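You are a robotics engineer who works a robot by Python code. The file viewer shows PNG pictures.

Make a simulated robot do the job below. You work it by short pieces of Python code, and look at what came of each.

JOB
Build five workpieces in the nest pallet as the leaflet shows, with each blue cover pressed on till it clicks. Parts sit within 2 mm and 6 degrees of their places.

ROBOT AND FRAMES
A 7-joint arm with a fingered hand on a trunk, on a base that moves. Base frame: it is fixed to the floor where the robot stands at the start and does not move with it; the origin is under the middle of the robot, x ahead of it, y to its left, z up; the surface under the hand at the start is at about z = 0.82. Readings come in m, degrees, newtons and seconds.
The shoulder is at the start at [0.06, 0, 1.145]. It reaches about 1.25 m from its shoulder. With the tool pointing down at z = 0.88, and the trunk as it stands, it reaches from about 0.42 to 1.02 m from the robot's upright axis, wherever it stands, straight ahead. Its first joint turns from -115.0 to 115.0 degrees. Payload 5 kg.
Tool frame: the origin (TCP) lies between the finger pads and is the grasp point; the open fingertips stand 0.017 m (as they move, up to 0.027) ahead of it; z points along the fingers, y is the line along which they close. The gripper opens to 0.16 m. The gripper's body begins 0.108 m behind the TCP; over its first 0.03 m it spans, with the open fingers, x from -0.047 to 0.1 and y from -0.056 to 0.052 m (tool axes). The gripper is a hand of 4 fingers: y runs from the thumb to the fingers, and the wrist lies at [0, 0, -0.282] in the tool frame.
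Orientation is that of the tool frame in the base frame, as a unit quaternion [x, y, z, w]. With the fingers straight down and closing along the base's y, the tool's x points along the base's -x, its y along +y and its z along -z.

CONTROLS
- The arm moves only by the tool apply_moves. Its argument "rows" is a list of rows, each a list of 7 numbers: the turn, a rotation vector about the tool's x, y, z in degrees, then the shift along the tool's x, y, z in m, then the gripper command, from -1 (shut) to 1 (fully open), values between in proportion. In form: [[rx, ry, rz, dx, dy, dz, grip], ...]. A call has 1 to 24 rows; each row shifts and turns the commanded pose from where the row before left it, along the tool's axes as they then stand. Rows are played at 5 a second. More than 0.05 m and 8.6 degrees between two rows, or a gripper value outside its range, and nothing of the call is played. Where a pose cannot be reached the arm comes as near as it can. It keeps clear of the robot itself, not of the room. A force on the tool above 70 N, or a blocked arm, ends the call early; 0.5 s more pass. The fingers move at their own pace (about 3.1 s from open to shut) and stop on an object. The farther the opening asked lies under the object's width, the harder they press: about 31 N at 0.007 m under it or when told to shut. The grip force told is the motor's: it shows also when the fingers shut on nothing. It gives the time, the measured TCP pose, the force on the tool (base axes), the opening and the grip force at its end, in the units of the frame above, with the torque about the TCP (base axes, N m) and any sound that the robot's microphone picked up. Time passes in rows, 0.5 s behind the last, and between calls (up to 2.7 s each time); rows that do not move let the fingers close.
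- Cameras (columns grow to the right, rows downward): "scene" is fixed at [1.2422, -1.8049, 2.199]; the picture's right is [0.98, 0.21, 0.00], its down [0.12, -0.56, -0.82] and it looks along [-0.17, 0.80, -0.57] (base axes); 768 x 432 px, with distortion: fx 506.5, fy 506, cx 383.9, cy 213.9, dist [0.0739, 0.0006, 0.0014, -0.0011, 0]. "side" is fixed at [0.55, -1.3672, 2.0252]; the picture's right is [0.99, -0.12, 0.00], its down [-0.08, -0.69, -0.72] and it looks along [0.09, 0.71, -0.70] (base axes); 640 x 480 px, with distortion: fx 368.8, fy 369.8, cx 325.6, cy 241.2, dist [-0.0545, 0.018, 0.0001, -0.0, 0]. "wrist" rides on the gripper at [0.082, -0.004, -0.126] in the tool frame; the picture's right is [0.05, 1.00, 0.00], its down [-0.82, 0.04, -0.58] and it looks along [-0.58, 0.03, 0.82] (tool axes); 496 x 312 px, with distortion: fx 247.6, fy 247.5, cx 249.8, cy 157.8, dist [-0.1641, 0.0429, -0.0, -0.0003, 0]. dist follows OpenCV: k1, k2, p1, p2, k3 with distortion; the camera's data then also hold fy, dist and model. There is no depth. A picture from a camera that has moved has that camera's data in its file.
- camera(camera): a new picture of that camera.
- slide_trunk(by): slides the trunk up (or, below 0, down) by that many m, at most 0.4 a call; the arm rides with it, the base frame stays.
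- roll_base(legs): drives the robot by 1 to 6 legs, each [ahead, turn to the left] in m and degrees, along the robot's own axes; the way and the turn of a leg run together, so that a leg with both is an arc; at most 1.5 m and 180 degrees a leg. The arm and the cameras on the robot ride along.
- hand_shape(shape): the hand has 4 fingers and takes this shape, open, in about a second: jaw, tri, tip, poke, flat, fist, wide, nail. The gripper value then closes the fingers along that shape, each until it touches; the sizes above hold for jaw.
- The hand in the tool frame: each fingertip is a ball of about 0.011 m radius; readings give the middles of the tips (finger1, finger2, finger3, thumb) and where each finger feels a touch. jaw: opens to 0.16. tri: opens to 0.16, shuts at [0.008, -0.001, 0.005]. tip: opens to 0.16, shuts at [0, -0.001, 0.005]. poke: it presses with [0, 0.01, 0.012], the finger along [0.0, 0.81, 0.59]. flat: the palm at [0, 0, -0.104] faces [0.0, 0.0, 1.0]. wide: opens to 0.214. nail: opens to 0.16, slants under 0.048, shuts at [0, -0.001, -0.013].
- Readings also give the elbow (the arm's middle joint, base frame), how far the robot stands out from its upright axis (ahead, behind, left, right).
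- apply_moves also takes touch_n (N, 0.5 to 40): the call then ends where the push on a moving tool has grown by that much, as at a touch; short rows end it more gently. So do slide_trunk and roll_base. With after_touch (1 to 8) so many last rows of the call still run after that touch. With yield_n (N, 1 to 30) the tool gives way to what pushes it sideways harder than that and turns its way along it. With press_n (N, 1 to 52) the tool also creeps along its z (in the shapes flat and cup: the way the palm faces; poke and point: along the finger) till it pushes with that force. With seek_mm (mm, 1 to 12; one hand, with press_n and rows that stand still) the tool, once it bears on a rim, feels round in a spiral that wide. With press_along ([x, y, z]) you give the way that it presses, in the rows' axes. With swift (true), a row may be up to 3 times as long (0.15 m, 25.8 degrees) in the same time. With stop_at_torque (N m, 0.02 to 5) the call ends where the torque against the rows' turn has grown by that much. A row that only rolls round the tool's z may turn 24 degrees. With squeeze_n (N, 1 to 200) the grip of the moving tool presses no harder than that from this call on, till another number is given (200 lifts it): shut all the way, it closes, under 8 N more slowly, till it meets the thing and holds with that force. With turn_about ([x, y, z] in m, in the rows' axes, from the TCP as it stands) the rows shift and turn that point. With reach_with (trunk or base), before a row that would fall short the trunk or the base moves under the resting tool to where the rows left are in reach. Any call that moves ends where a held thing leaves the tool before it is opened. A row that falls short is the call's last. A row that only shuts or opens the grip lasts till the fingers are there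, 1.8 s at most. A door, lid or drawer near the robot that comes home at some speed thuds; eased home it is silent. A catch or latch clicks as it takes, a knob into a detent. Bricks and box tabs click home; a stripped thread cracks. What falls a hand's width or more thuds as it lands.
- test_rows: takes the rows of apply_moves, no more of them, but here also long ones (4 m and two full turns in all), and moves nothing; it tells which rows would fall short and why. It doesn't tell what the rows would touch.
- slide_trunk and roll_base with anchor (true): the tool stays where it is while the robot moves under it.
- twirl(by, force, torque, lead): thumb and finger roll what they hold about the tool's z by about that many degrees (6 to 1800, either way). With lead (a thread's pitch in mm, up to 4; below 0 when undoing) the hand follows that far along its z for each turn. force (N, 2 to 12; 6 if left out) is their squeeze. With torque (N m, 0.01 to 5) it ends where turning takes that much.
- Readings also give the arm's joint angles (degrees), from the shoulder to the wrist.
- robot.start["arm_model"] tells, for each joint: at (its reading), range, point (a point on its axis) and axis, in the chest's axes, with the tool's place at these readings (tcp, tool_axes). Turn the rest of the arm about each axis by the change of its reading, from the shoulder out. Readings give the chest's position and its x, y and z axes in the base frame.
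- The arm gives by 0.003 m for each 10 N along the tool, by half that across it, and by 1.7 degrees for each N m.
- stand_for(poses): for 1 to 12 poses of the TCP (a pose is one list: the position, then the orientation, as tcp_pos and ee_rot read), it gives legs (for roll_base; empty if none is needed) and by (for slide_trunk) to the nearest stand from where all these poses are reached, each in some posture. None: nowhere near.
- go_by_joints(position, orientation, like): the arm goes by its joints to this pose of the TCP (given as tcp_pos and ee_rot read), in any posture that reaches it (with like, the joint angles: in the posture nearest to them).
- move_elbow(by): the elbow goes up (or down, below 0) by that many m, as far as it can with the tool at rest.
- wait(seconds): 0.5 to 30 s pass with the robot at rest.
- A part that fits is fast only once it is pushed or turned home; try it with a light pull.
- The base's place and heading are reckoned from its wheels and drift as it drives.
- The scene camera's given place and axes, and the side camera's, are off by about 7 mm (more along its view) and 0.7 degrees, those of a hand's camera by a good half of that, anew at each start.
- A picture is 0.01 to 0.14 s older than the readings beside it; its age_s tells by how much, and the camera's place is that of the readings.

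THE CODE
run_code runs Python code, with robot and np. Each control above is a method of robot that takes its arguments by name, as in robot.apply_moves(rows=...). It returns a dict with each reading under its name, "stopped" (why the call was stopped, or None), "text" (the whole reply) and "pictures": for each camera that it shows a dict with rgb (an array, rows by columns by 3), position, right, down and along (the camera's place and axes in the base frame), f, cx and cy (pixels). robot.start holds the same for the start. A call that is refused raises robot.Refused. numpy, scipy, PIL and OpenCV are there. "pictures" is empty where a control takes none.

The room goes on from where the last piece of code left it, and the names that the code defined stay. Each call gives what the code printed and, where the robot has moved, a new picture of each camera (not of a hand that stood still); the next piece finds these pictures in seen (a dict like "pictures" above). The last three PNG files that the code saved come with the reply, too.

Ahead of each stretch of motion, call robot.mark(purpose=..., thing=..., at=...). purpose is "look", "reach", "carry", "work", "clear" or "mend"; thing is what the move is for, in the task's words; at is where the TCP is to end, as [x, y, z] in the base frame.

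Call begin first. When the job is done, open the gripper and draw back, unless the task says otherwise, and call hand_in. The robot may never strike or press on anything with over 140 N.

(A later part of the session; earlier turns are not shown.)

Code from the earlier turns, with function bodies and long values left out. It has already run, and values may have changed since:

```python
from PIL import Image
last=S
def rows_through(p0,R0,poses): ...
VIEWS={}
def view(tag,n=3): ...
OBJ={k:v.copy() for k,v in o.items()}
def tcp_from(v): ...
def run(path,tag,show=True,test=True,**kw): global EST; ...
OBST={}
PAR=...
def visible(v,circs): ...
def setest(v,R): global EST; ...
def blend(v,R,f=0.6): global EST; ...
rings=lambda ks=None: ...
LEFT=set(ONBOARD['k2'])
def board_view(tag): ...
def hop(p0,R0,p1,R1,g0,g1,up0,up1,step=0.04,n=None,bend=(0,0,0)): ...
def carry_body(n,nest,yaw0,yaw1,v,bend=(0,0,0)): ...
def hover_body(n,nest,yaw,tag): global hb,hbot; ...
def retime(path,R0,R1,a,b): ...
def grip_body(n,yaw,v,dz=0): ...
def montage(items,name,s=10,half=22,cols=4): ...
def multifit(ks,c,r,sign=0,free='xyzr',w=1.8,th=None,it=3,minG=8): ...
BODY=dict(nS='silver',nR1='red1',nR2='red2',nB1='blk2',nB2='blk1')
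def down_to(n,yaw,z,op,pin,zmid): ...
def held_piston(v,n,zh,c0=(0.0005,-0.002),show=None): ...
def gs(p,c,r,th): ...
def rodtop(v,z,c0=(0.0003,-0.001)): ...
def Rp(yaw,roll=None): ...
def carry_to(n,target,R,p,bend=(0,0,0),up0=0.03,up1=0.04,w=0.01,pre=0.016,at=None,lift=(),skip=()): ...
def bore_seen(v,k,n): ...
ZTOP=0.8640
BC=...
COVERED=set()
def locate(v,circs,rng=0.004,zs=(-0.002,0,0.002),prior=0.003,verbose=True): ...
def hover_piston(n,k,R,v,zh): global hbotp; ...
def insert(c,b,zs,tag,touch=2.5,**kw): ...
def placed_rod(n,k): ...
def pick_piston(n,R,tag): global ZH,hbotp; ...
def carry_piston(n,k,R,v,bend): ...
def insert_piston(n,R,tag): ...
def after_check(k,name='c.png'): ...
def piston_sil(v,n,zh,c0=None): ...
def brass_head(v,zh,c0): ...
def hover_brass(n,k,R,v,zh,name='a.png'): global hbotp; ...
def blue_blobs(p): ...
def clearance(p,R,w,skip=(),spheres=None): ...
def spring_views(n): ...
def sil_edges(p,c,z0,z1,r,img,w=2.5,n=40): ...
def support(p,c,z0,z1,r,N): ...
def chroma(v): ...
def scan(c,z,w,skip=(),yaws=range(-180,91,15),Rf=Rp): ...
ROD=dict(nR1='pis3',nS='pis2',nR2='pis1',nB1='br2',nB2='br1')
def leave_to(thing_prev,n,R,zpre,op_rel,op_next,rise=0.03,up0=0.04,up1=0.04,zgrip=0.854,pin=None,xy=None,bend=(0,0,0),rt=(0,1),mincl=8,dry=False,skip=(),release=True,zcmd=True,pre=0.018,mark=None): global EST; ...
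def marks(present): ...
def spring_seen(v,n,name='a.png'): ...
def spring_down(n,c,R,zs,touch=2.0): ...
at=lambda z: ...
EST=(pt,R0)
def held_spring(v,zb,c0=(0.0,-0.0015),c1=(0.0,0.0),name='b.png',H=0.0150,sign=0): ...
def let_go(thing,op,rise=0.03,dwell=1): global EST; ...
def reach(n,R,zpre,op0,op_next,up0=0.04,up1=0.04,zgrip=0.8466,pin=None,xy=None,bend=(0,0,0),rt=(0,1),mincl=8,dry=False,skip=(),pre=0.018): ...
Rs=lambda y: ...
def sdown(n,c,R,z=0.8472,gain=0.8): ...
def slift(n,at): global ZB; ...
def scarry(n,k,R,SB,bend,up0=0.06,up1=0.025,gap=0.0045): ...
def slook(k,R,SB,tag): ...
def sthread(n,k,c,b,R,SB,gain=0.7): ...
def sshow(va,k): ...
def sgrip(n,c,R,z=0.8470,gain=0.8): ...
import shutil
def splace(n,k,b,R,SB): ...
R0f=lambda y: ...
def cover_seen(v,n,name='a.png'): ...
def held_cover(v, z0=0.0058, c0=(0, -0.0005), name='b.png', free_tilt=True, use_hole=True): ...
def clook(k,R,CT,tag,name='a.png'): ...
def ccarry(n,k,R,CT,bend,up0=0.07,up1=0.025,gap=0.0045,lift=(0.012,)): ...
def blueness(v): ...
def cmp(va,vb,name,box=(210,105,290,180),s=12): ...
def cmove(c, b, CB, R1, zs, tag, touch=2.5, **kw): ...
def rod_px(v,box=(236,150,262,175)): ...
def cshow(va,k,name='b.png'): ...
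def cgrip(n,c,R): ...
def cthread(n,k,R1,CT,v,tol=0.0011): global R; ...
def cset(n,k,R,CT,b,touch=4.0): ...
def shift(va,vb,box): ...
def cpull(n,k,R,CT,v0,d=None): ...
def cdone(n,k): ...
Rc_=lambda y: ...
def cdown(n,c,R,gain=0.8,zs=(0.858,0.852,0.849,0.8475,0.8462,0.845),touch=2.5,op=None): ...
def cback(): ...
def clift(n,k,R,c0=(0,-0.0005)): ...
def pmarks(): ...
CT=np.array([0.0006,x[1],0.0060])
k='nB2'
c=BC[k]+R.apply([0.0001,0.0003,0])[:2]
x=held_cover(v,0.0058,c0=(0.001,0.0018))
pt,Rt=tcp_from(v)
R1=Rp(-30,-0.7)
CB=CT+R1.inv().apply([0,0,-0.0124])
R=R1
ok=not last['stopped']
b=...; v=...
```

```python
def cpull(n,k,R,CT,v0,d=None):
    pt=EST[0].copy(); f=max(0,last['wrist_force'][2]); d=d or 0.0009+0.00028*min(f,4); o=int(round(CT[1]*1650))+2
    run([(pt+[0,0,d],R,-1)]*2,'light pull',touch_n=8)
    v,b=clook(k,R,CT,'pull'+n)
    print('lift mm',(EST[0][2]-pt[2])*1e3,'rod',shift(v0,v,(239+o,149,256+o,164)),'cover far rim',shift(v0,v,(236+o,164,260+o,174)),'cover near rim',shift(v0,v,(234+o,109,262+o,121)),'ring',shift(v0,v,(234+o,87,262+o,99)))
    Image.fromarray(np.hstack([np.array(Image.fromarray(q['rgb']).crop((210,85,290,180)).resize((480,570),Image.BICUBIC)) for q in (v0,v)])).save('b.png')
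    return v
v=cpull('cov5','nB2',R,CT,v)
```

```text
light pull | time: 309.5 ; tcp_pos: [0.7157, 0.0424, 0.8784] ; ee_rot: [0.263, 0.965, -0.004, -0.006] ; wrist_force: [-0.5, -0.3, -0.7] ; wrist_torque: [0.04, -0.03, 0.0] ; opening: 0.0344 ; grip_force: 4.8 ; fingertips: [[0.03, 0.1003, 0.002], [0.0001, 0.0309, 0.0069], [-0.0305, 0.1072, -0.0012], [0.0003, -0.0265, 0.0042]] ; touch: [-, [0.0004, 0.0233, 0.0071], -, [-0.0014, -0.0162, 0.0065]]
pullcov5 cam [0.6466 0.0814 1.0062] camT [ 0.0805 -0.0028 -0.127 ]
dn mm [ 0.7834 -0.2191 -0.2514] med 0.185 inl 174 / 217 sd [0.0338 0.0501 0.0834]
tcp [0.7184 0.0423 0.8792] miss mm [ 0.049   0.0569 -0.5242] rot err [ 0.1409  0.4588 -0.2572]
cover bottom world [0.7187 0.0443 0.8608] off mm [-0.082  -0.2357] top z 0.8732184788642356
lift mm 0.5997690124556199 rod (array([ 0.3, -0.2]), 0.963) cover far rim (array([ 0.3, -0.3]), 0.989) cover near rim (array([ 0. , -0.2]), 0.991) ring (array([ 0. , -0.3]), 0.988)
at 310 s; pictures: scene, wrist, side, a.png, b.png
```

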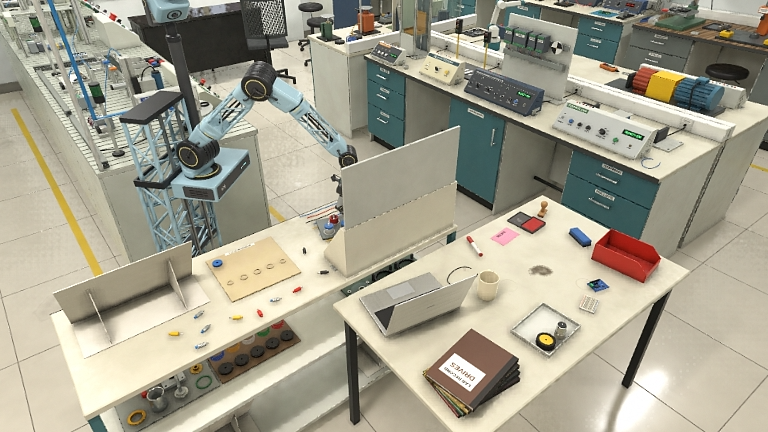

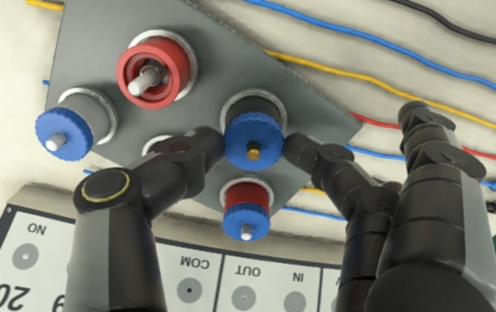

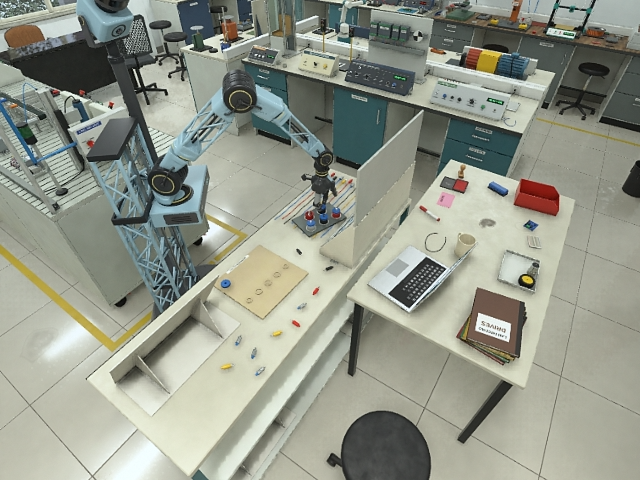

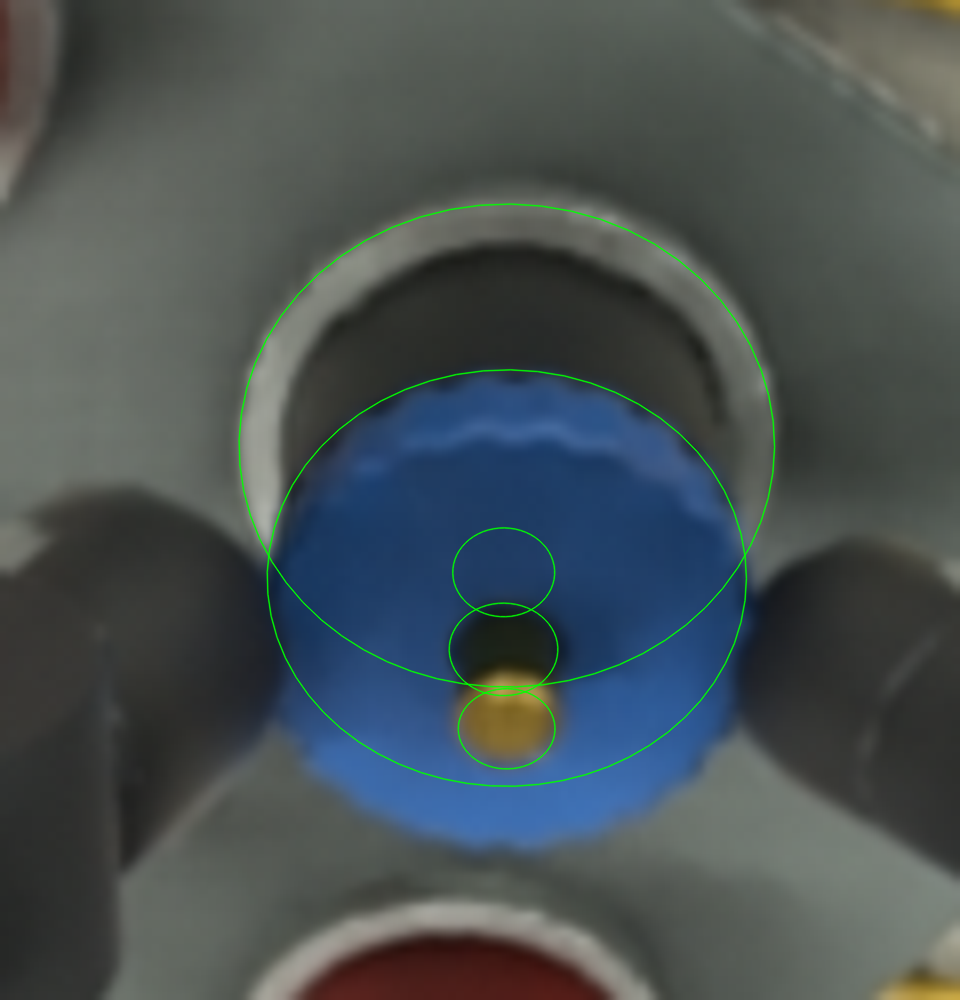

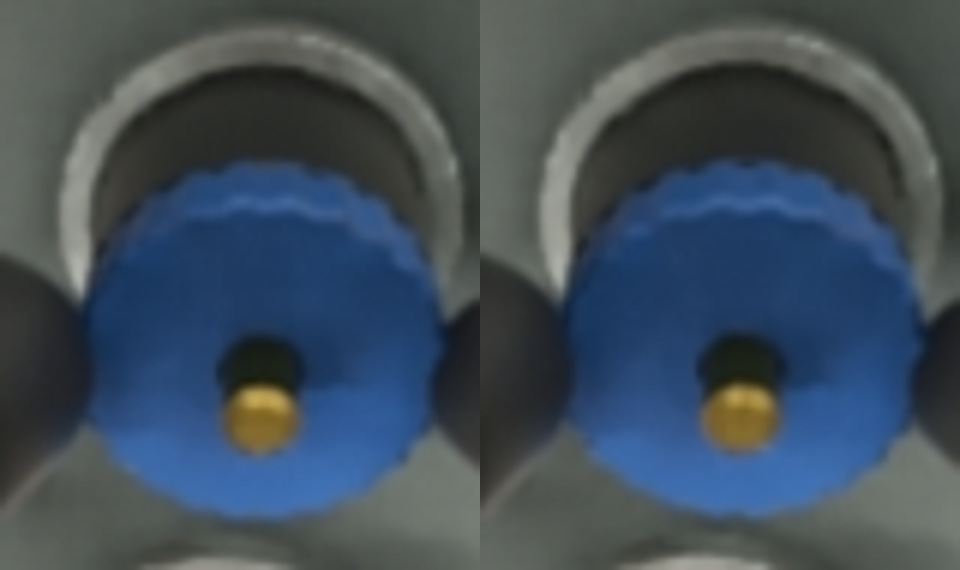

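```python
va=cdone('cov5','nB2')
allo=tuple(OBST)
print('cov1',scan(OBJ['cov1'],0.8462,0.052,('cov1',),yaws=range(-30,51,10),Rf=R0f))
print('nR2',scan(BC['nR2'],0.878,0.052,(ROD['nR2'],BODY['nR2']),yaws=range(-30,51,5),Rf=R0f))
blend(va,R)
for y in (30,10,0,-20):
    pp=reach('cov1',Rc_(y),0.862,0.052,0.052,up0=0.03,up1=0.05,bend=(0,0,0),zgrip=0.846,dry=True)
    rows=rows_through(*EST,pp+[(pp[-1][0]-[0,0,0.022],pp[-1][1],pp[-1][2])]); t=robot.test_rows(rows=rows)
    print(y,min(clearance(q_,Q,0.052,allo) for q_,Q,g in pp),clearance(np.r_[OBJ['cov1'],0.846],Rc_(y),0.052,allo),t['text'][:300])
print(last['text'])
```

```text
release | time: 311.7 ; tcp_pos: [0.7158, 0.0421, 0.9092] ; ee_rot: [0.263, 0.965, -0.004, -0.006] ; wrist_force: [0.0, -0.1, -0.6] ; wrist_torque: [-0.02, -0.01, 0.01] ; opening: 0.0516 ; grip_force: 0.1 ; fingertips: [[0.03, 0.123, -0.013], [-0.0004, 0.037, 0.0059], [-0.03, 0.124, -0.014], [-0.0008, -0.0388, 0.0033]]
after143 cam [0.6467 0.0823 1.0374] camT [ 0.0812 -0.0018 -0.1274]
dn mm [ 0.3102 -0.6574 -0.1898] med 0.21 inl 177 / 226 sd [0.0407 0.0593 0.1149]
cover top (array([0.7179, 0.045 , 0.8747]), 0.0195, 0.1711242863185689, 75) off mm [-0.8811  0.4559]
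cover top (z fixed) (array([0.7193, 0.0443, 0.8722]), 0.0195, 0.3402024819954895, 78) off mm [ 0.5489 -0.2448]
rod (array([0.7179, 0.0449, 0.884 ]), 0.0036, 0.1745996785274494, 24)
cov1 -30:12 -20:13 -10:18 0:27 10:37 20:48 30:57 40:44 50:32
nR2 -30:-2blk1 -25:2blk1 -20:7 -15:5silver -10:4silver -5:3silver 0:2silver 5:3silver 10:4silver 15:5silver 20:7 25:10 30:12 35:9 40:7 45:5blk2 50:3blk2
18 ['21', '28', '26', '28', '34', '63', '84', '100', '102', '102', '98', '98', '98', '93', '84', '57', '57', '58']
30 (np.float64(0.05659584436548121), 'stand') (np.float64(0.057593199906279965), 'stand') every row is in reach
fingertips at the last pose, as now bent (base frame): [[0.178, -0.272, 0.856], [0.247, -0.331, 0.838], [0.229, -0.241, 0.857], [0.284, -0.396, 0.84]]
18 ['21', '28', '26', '28', '31', '55', '72', '98', '105', '105', '103', '102', '102', '99', '66', '36', '36', '36']
10 (np.float64(0.03558634319306318), 'stand') (np.float64(0.03754793286304629), 'stand') every row is in reach
fingertips at the last pose, as now bent (base frame): [[0.215, -0.247, 0.857], [0.259, -0.327, 0.838], [0.274, -0.236, 0.858], [0.272, -0.401, 0.841]]
18 ['21', '27', '26', '29', '30', '52', '67', '91', '107', '107', '106', '105', '105', '95', '59', '28', '27', '27']
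0 (np.float64(0.026820900730901955), 'stand') (np.float64(0.027187989245207763), 'stand') every row is in reach
fingertips at the last pose, as now bent (base frame): [[0.236, -0.241, 0.856], [0.267, -0.327, 0.838], [0.296, -0.24, 0.858], [0.267, -0.402, 0.84]]
18 ['21', '27', '26', '30', '31', '47', '57', '79', '104', '111', '113', '111', '111', '88', '53', '21', '18', '17']
-20 (np.float64(0.016992691065438558), 'stand') (np.float64(0.012958629347816681), 'stand') every row is in reach
fingertips at the last pose, as now bent (base frame): [[0.281, -0.238, 0.857], [0.279, -0.329, 0.838], [0.337, -0.257, 0.858], [0.254, -0.399, 0.84]]
time: 311.7
tcp_pos: [0.7158, 0.0421, 0.9092]
ee_rot: [0.263, 0.965, -0.004, -0.006]
wrist_force: [0.0, -0.1, -0.6]
wrist_torque: [-0.02, -0.01, 0.01]
opening: 0.0516
grip_force: 0.1
shape: tip
fingertips: [[0.03, 0.123, -0.013], [-0.0004, 0.037, 0.0059], [-0.03, 0.124, -0.014], [-0.0008, -0.0388, 0.0033]]
joint angles: [9.6, 38.1, 17.9, 103.5, -17.1, 41.8, -41.9]
elbow: [0.3992, -0.0452, 1.5118]
joints allow a turn about the tool's z of: [280.0, -160.0]
trunk travel left (down, up): [-0.5, 0.49]
robot x, y, heading: [-0.0033, -0.0015, -0.1]
stands out: [0.822, 0.31, 0.35, 0.35]
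chest position: [0.0001, 0.0007, 1.1455]
chest axes: [[1.0, 0.0, -0.0005], [0.0, 1.0, -0.0001], [0.0005, 0.0001, 1.0]]
at 312 s; pictures: scene, wrist, side, b.png
```

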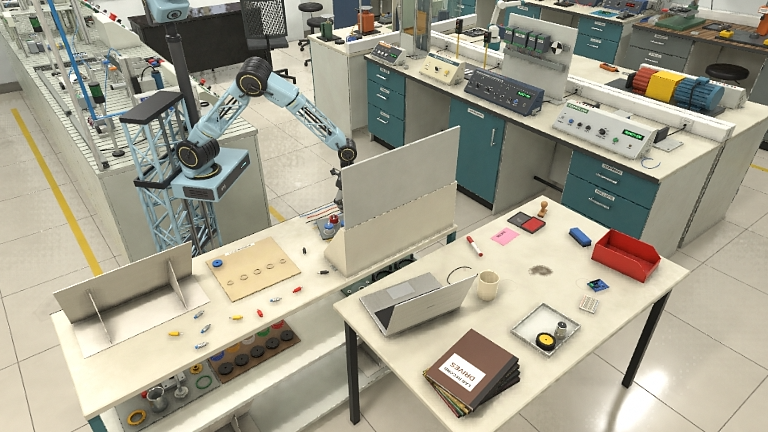

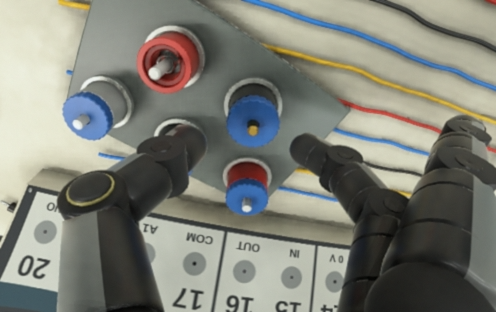

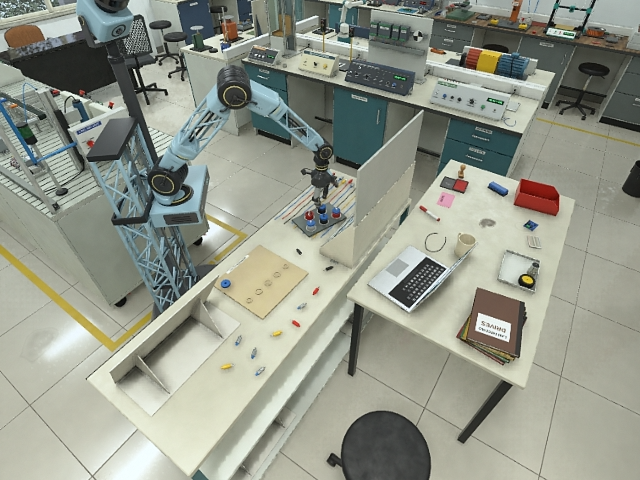

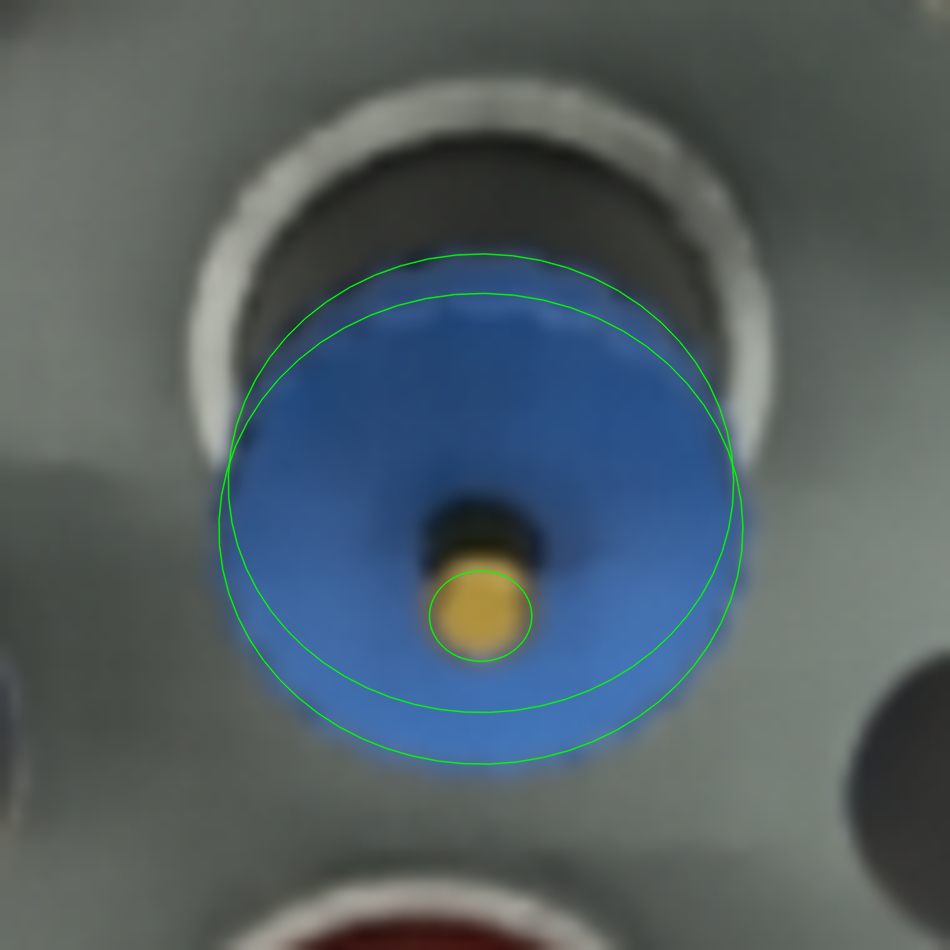

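```python
R=Rc_(30)
r=reach('cov1',R,0.862,0.052,0.052,up0=0.03,up1=0.05,bend=(0,0,0),zgrip=0.846)
v=board_view('pc1'); pt,Rt=setest(v,R); c=cover_seen(v,'cov1'); print('in tool',Rt.inv().apply(np.r_[c,0.8406]-pt))
```

```text
18 ['21', '28', '26', '28', '34', '63', '84', '100', '102', '102', '98', '98', '98', '93', '84', '57', '57', '58']
above cov1 | time: 315.7 ; tcp_pos: [0.2661, -0.3634, 0.8658] ; ee_rot: [-0.259, 0.966, -0.002, 0.002] ; wrist_force: [0.3, 0.1, 0.8] ; wrist_torque: [-0.01, -0.02, 0.0] ; opening: 0.0516 ; grip_force: 0.1 ; fingertips: [[0.0302, 0.1223, -0.0129], [-0.0004, 0.037, 0.0059], [-0.03, 0.124, -0.014], [-0.0008, -0.0388, 0.0033]]
pc1 cam [ 0.1986 -0.4056  0.9914] camT [ 0.0792 -0.0034 -0.1258]
dn mm [-1.2827 -0.4052 -0.0456] med 0.235 inl 253 / 344 sd [0.0595 0.0365 0.0736]
tcp [ 0.267  -0.3617  0.8657] miss mm [ 0.5456  0.9729 -1.3375] rot err [ 0.1322 -0.1808  0.085 ]
cover [ 0.2666 -0.3638  0.8406] map [ 0.2668 -0.3639] res 0.29 92
in tool [ 0.0015 -0.0015  0.0251]
at 316 s; pictures: scene, wrist, side, a.png
```

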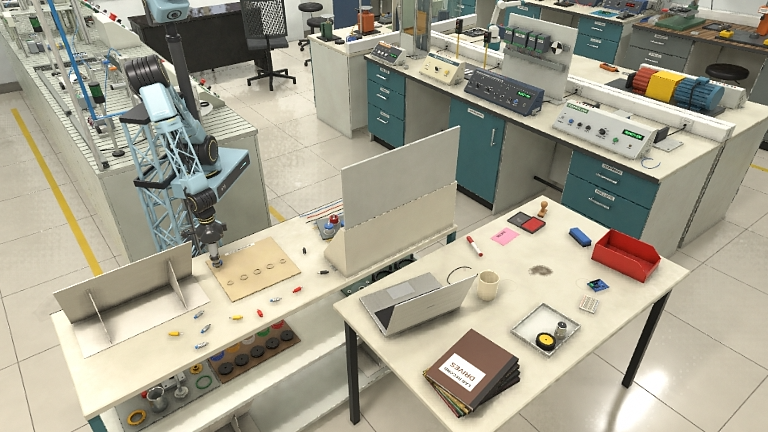

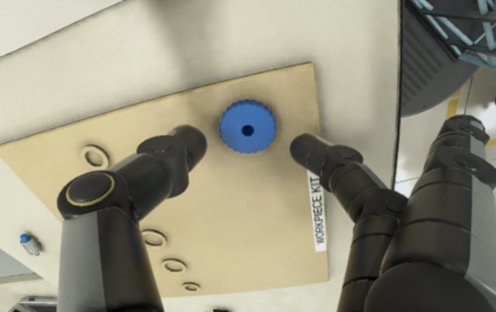

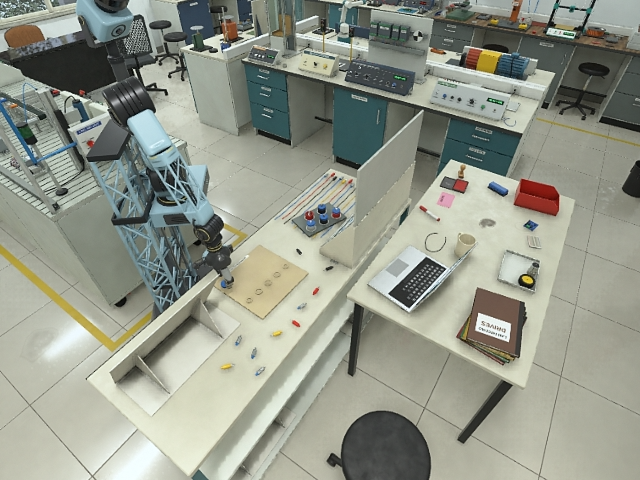

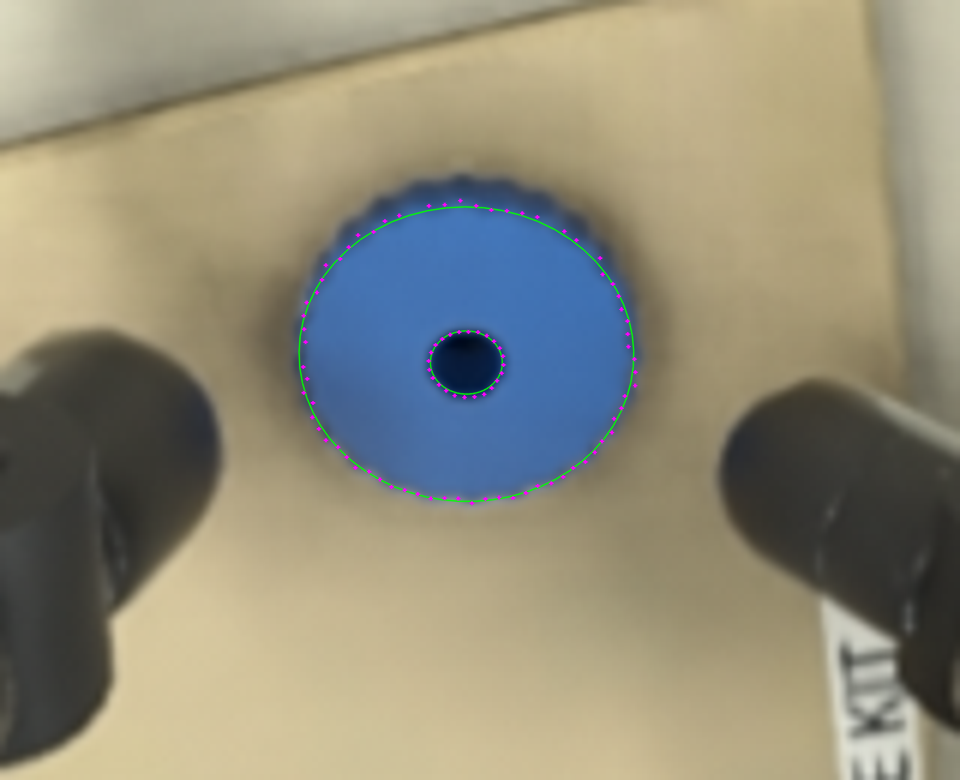

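```python
q=cgrip('cov1',c,R)
```

```text
down cov1 | time: 317.7 ; tcp_pos: [0.2658, -0.3638, 0.8461] ; ee_rot: [-0.259, 0.966, -0.002, 0.002] ; wrist_force: [0.9, -0.5, 0.2] ; wrist_torque: [0.04, 0.0, 0.0] ; opening: 0.0522 ; grip_force: 0.1 ; fingertips: [[0.0302, 0.1223, -0.0129], [-0.0004, 0.037, 0.0059], [-0.03, 0.124, -0.014], [-0.0008, -0.0388, 0.0033]] ; touch: [-, [0.0033, 0.0366, 0.0179], -, -] ; stopped in row 6: the force on the tool changed by as much as was asked; the commanded pose now lies on the row's line, as far along as the tool got
gcov1 cam [ 0.1978 -0.4067  0.9726] camT [ 0.08   -0.0037 -0.1267]
dn mm [-2.1266 -0.5277 -0.3615] med 0.209 inl 201 / 274 sd [0.0642 0.0414 0.0701]
tcp [ 0.2654 -0.363   0.8465] miss mm None rot err [ 0.093  -0.1871  0.0787]
cover [ 0.2666 -0.3638  0.8406] map [ 0.2668 -0.3639] res 0.39 95
in tool [-0.0007 -0.0012  0.0059]
close | time: 319.5 ; tcp_pos: [0.2657, -0.3636, 0.8457] ; ee_rot: [-0.259, 0.966, -0.002, 0.002] ; wrist_force: [-0.2, 0.9, 3.2] ; mean force: [-0.4, 0.67, 3.06] ; wrist_torque: [0.06, 0.04, 0.01] ; opening: 0.0372 ; grip_force: 4.8 ; fingertips: [[0.0306, 0.1094, -0.002], [-0.0004, 0.0299, 0.0057], [-0.0302, 0.107, -0.0021], [-0.0002, -0.0289, 0.0039]] ; touch: [-, [0.0, 0.0238, 0.0111], -, [0.0008, -0.0214, 0.0088]]
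ccov1 cam [ 0.1977 -0.4065  0.9722] camT [ 0.08   -0.0037 -0.1267]
dn mm [-2.4984 -2.9119  1.71  ] med 0.284 inl 163 / 277 sd [0.0766 0.046  0.0795]
tcp [ 0.2648 -0.3652  0.8482] miss mm None rot err [ 0.1132 -0.1617  0.0787]
cover [ 0.2667 -0.3638  0.8406] map [ 0.2668 -0.3639] res 0.34 61
in tool [-0.0023  0.0003  0.0076]
held top [0.0005 0.0003 0.0035] tilt deg [0.7268 1.771 ] sd [0.1957 0.0418 0.334 ] [0.347  0.3706] res 0.22
at 319 s; pictures: scene, wrist, side, a.png
```

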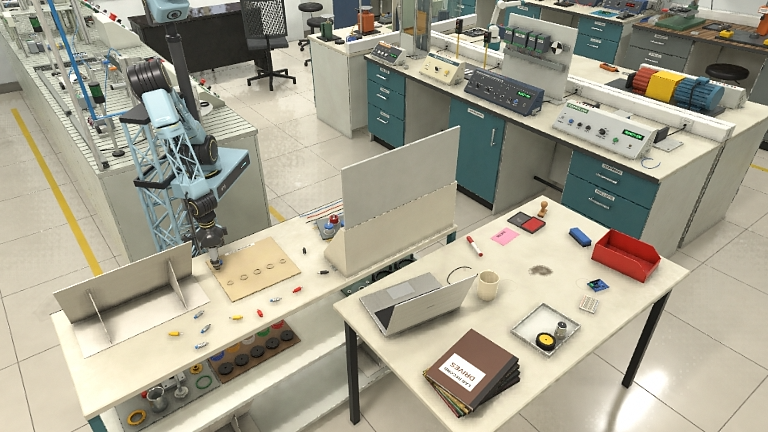

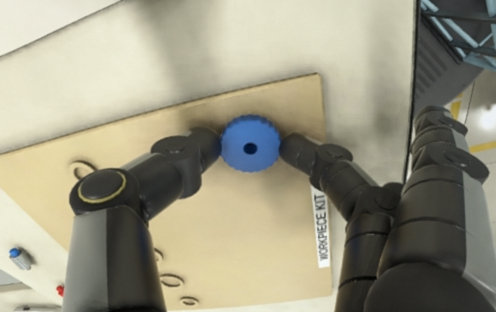

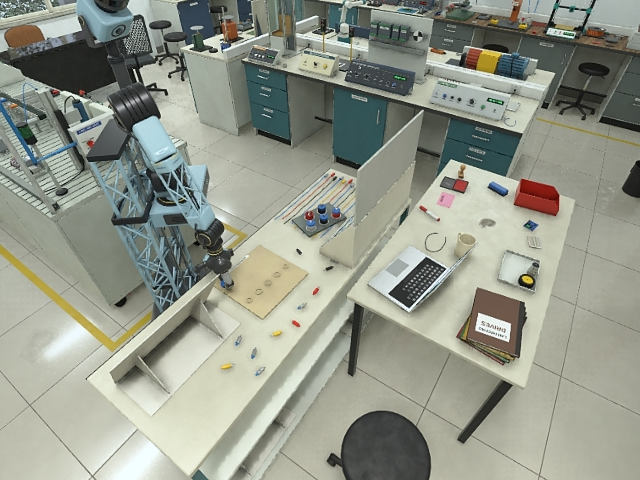

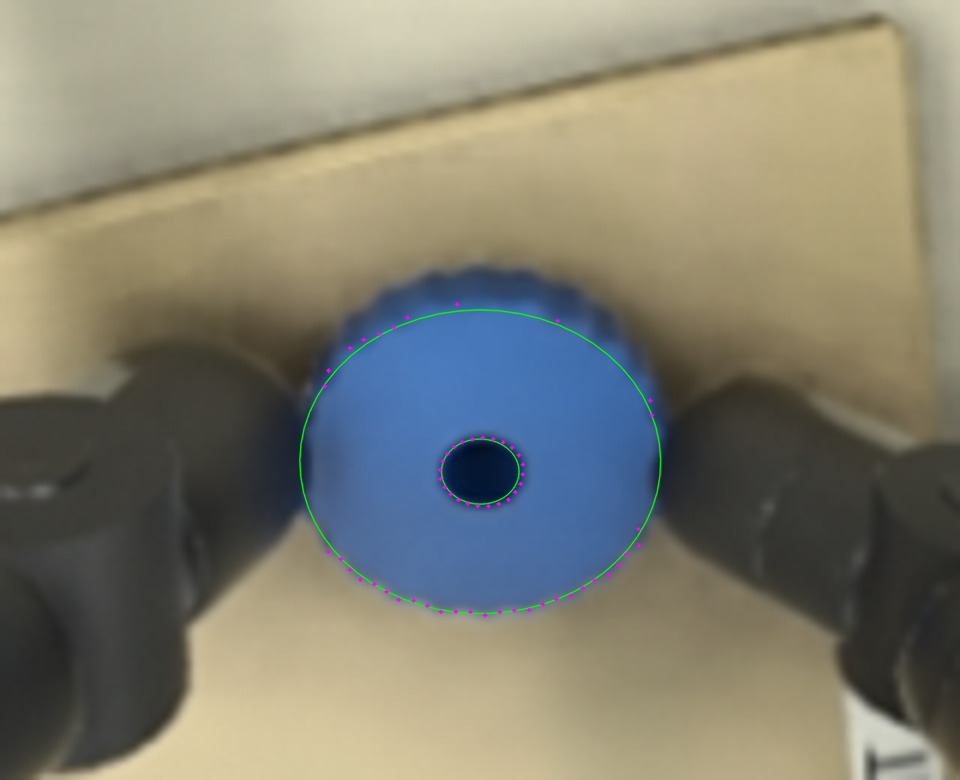

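```python
pt0,Rt0=tcp_from(VIEWS['gcov1']); EST=(pt0+[0,0,-0.0004],R)
x0=held_cover(VIEWS['ccov1'],0.0058,c0=(0,0.0003),name=None)
robot.mark(purpose='carry',thing='blue cover',at=[*map(float,BC['nR2']),0.878])
pt=EST[0]; r=run([(pt+[0,0,d],R,-1) for d in (0.003,0.007,0.014)],'lift'); LEFT.discard('cov1')
v=view('tcov1'); x=held_cover(v,0.0058,c0=(0,0.0003),name='c.png')
if abs(np.degrees(x[3]-x0[3]))<3 and abs(np.degrees(x[4]-x0[4]))<4 and abs(x[0]-x0[0]+0.62*(x[2]-x0[2]))<0.001:
    CT=np.array([x[0]-0.62*(0.0058-x[2]),x[1],0.0058]); print(CT); R=Rp(30,-0.7)
    v,b=ccarry('cov1','nR2',R,CT,bend=(0,0.02,0),gap=0.005)
    x=held_cover(v,0.0058,c0=(0,0.0003))
```

```text
held top [0.0006 0.0003 0.0035] tilt deg [0.8249 1.8102] sd [0.1953 0.0419 0.3333] [0.3457 0.3698] res 0.22
lift | time: 320.6 ; tcp_pos: [0.266, -0.3644, 0.8595] ; ee_rot: [-0.259, 0.966, -0.003, 0.003] ; wrist_force: [-0.2, 0.3, 0.2] ; wrist_torque: [0.01, 0.01, 0.04] ; opening: 0.0369 ; grip_force: 5.1 ; fingertips: [[0.0302, 0.1028, 0.0015], [-0.0004, 0.0299, 0.0057], [-0.0295, 0.0998, 0.0015], [-0.0002, -0.0289, 0.0039]] ; touch: [-, [-0.0013, 0.0211, 0.007], -, [0.0006, -0.0195, 0.0062]]
tcov1 cam [ 0.1968 -0.4071  0.986 ] camT [ 0.0807 -0.0033 -0.1268]
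held top [0.0005 0.0002 0.0037] tilt deg [0.6215 2.0846] sd [0.1899 0.044  0.3274] [0.3679 0.3725] res 0.23
[-0.0009  0.0002  0.0058]
place clearance (np.float64(0.015593369080806517), 'silver')
17 ['0.872', '0.901', '0.915', '0.923', '0.929', '0.933', '0.936', '0.938', '0.939', '0.940', '0.940', '0.939', '0.938', '0.934', '0.922', '0.912', '0.908'] ['56', '79', '103', '110', '112', '113', '117', '119', '108', '102', '101', '71', '47', '36', '28', '21', '18']
carry cov1 | time: 324.5 ; tcp_pos: [0.6541, 0.0058, 0.9064] ; ee_rot: [-0.258, 0.966, -0.008, 0.002] ; wrist_force: [0.0, 0.0, -0.2] ; wrist_torque: [-0.01, -0.02, 0.0] ; opening: 0.0367 ; grip_force: 5.4 ; fingertips: [[0.0307, 0.1008, 0.0019], [-0.0004, 0.0299, 0.0057], [-0.0295, 0.0998, 0.0015], [-0.0002, -0.0289, 0.0039]] ; touch: [-, [-0.0011, 0.0198, 0.0069], -, [0.001, -0.0186, 0.0079]]
hcov1 cam [ 0.5847 -0.0346  1.0336] camT [ 0.0803 -0.0025 -0.1272]
dn mm [-0.6377 -0.7925 -0.1526] med 0.132 inl 143 / 156 sd [0.0525 0.0315 0.1428]
tcp [0.6545 0.0074 0.9077] miss mm [ 2.4022  1.0511 -0.036 ] rot err [-0.1329 -0.2925 -0.0493]
cover bottom world [0.6553 0.0079 0.8895] off mm [2.4956 1.0082] top z 0.9018664530590383
held top [ 0.     -0.0001  0.0041] tilt deg [1.4471 1.5908] sd [0.2072 0.0426 0.3464] [0.3864 0.3696] res 0.26
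at 324 s; pictures: scene, wrist, side, c.png, a.png, b.png
```

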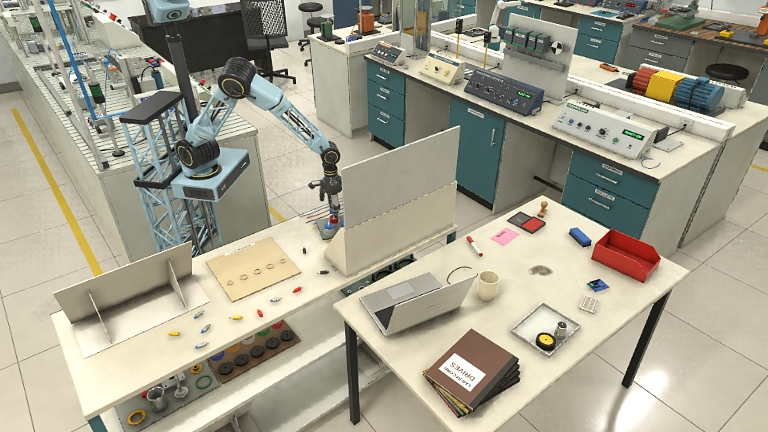

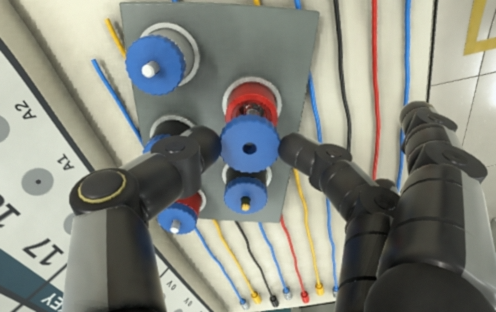

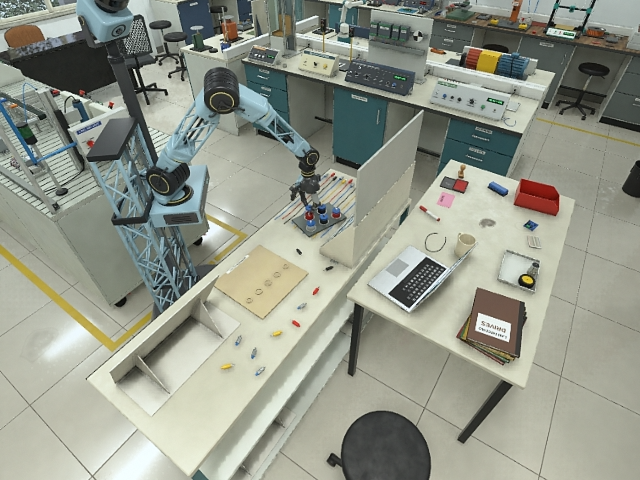

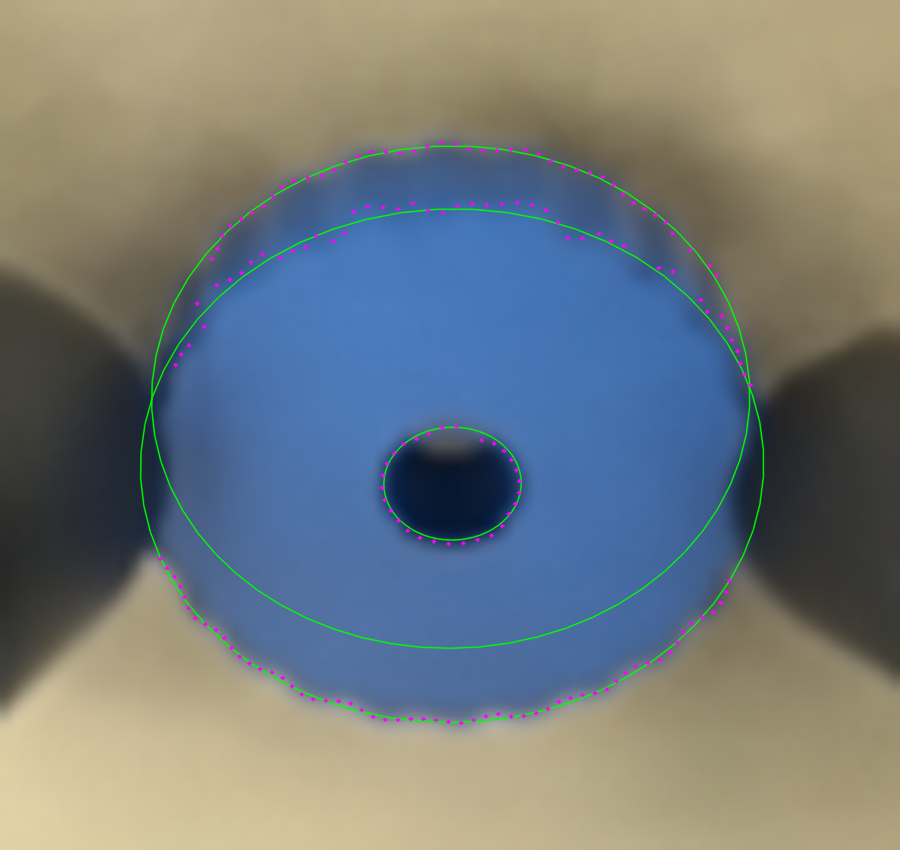

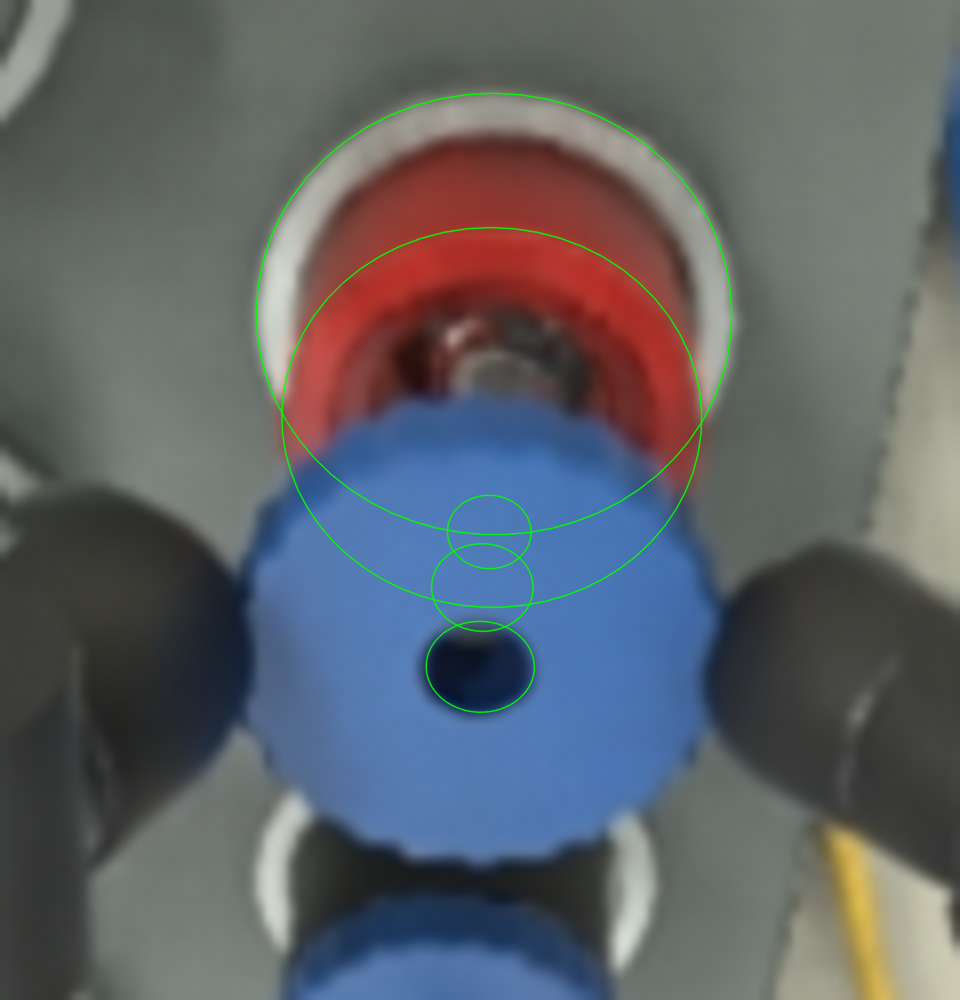

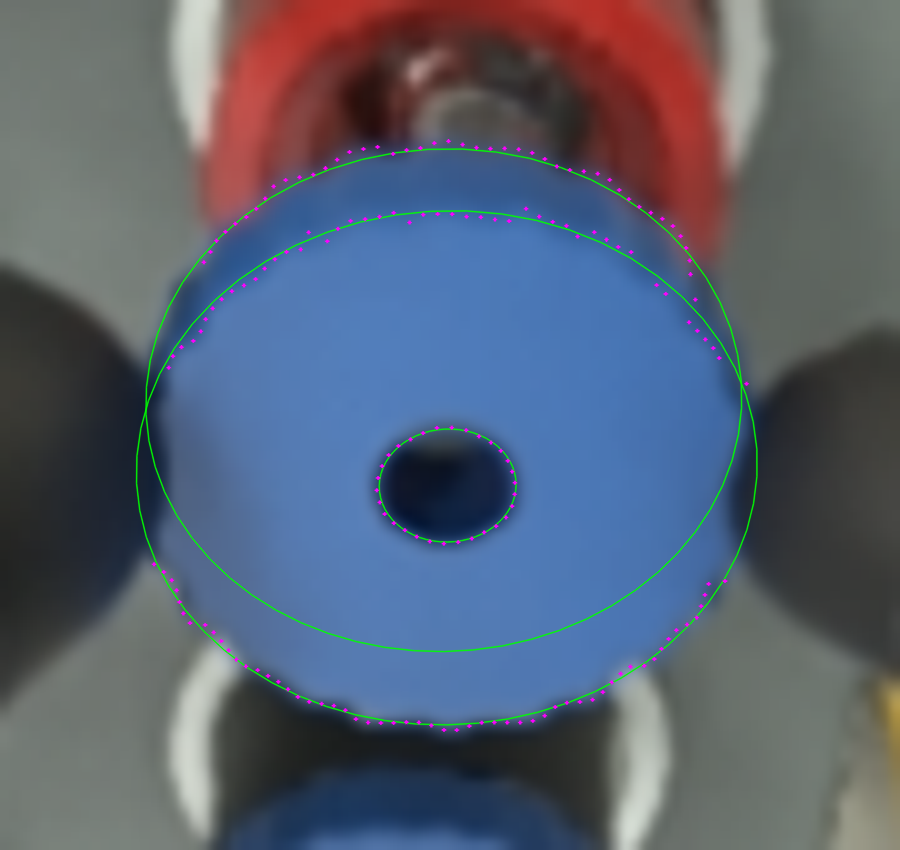

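```python
CT=np.array([-0.0010,-0.0001,0.0058])
v,b,ok=cthread('cov1','nR2',Rp(30,-0.3),CT,v,tol=0.0012); print(ok)
if ok and np.linalg.norm(b[:2]-BC['nR2'])<0.0018:
    shutil.copy('a.png','c.png')
    v,b,sn=cset('cov1','nR2',R,CT,b); print(sn)
```

```text
align | time: 325.3 ; tcp_pos: [0.6509, 0.0047, 0.9043] ; ee_rot: [-0.257, 0.966, -0.003, 0.004] ; wrist_force: [-0.2, 0.3, -0.2] ; wrist_torque: [0.01, 0.02, -0.01] ; opening: 0.0367 ; grip_force: 4.6 ; fingertips: [[0.0307, 0.1008, 0.0019], [-0.0004, 0.0299, 0.0057], [-0.0295, 0.0998, 0.0015], [-0.0002, -0.0289, 0.0039]] ; touch: [-, [-0.0008, 0.0197, 0.007], -, [0.0009, -0.0191, 0.007]]
alcov1 cam [ 0.582  -0.0381  1.0296] camT [ 0.0803 -0.0039 -0.1258]
dn mm [-0.3234 -0.6547  0.5465] med 0.125 inl 149 / 161 sd [0.0566 0.0309 0.1533]
tcp [0.6517 0.0054 0.9046] miss mm [-0.7747 -1.4774  0.1039] rot err [ 0.1332 -0.3034  0.0091]
cover bottom world [0.6527 0.0059 0.8864] off mm [-0.0929 -1.0291] top z 0.898805306013621
not aligned
False
at 325 s; pictures: scene, wrist, side, a.png
```

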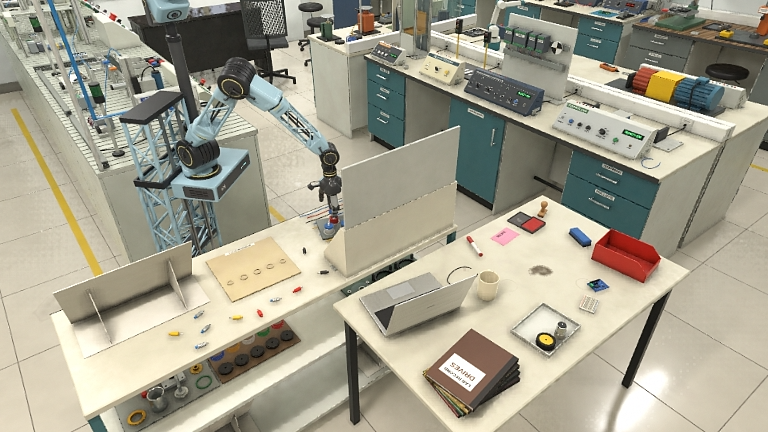

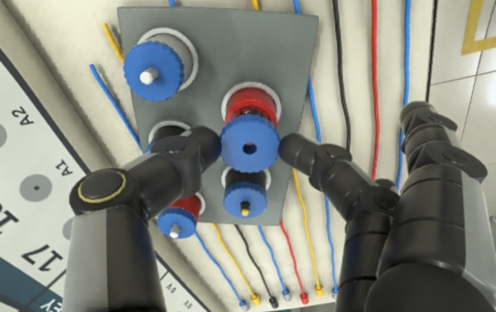

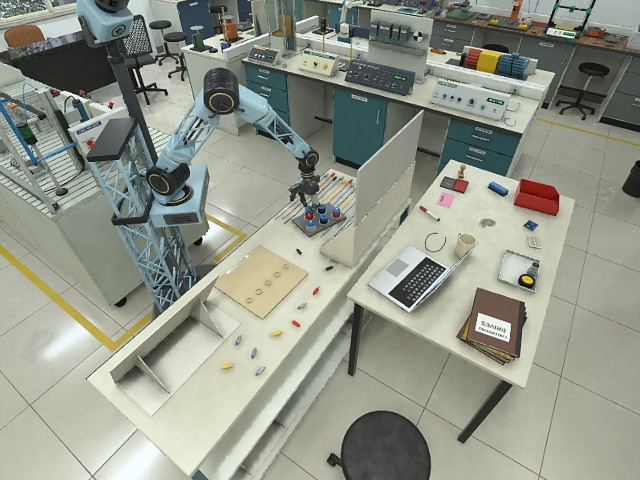

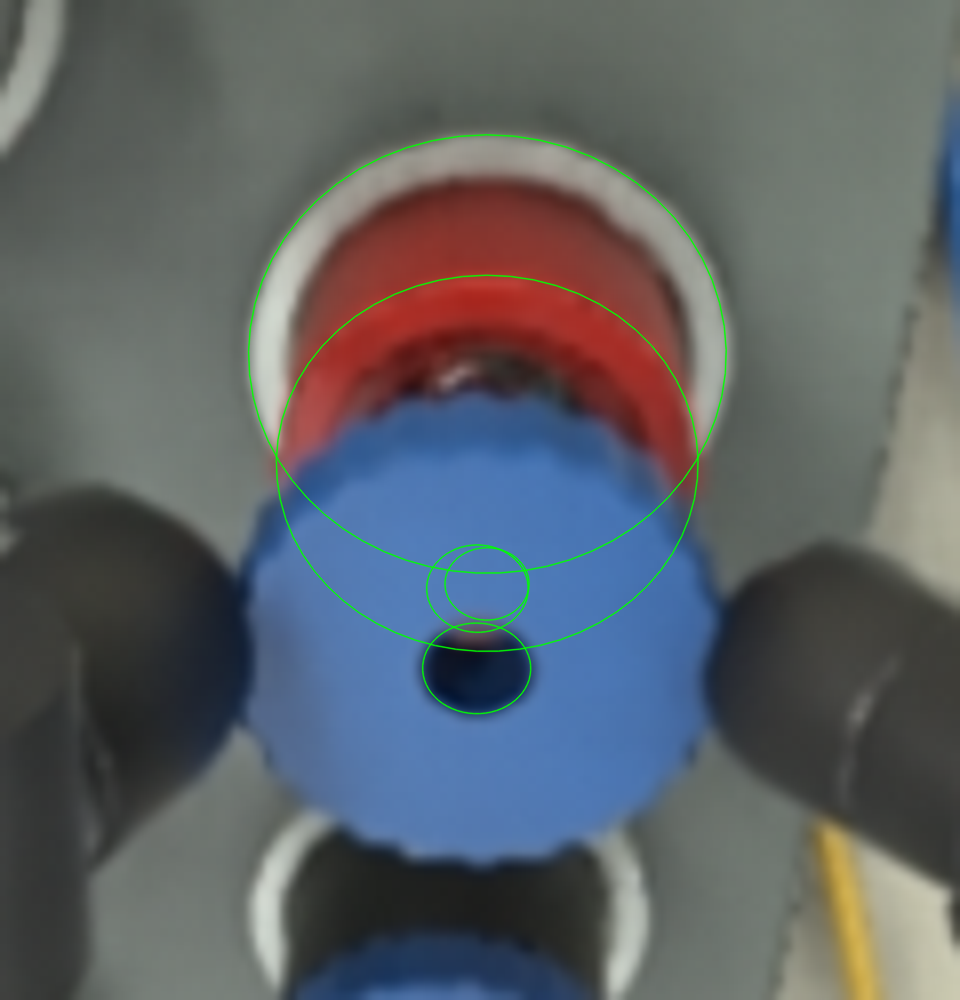

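```python
v,b,ok=cthread('cov1','nR2',R,CT,v,tol=0.0014); print(ok)
if ok and np.linalg.norm(b[:2]-BC['nR2'])<0.0018:
    shutil.copy('a.png','c.png')
    v,b,sn=cset('cov1','nR2',R,CT,b); print(sn)
```

```text
thread | time: 327.2 ; tcp_pos: [0.6517, 0.0034, 0.8868] ; ee_rot: [-0.257, 0.966, -0.003, 0.004] ; wrist_force: [-0.8, 0.0, 0.1] ; wrist_torque: [0.0, -0.04, -0.01] ; opening: 0.0367 ; grip_force: 5.4 ; fingertips: [[0.0307, 0.1008, 0.0019], [-0.0004, 0.0299, 0.0057], [-0.0295, 0.0998, 0.0015], [-0.0002, -0.0289, 0.0039]] ; touch: [-, [-0.0011, 0.0198, 0.0072], -, [0.0005, -0.0199, 0.0077]]
icov1 cam [ 0.5818 -0.0382  1.0118] camT [ 0.0806 -0.0023 -0.1255]
dn mm [-0.3254 -0.6629  0.2392] med 0.112 inl 111 / 126 sd [0.0485 0.0308 0.1183]
tcp [0.6513 0.0052 0.8863] miss mm [-0.3042 -0.8924  1.1433] rot err [ 0.105  -0.1943 -0.0758]
cover bottom world [0.6523 0.0056 0.8681] off mm [-0.503  -1.3124] top z 0.8805411868445483
True
press on | time: 329.5 ; tcp_pos: [0.6512, 0.0055, 0.8768] ; ee_rot: [-0.257, 0.966, -0.003, 0.004] ; wrist_force: [0.6, -0.5, 1.2] ; wrist_torque: [-0.01, 0.03, 0.04] ; opening: 0.0367 ; grip_force: 5.2 ; fingertips: [[0.0307, 0.1008, 0.0019], [-0.0004, 0.0299, 0.0057], [-0.0295, 0.0998, 0.0015], [-0.0002, -0.0289, 0.0039]] ; touch: [-, [-0.0005, 0.0204, 0.0057], -, [0.0013, -0.0183, 0.0067]] ; heard: snap ; stopped in row 7: the force on the tool changed by as much as was asked; the commanded pose now lies on the row's line, as far along as the tool got
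scov1 cam [ 0.5823 -0.0375  1.0027] camT [ 0.0804 -0.0041 -0.1264]
dn mm [-0.5936  0.4275  0.8722] med 0.114 inl 117 / 128 sd [0.047  0.0309 0.0968]
tcp [0.6517 0.0068 0.8779] miss mm None rot err [ 0.0135 -0.2895 -0.0788]
cover bottom world [0.6528 0.0071 0.8597] off mm [-0.0297  0.2439] top z 0.8721210508783728
True
at 329 s; pictures: scene, wrist, side, c.png, a.png
```

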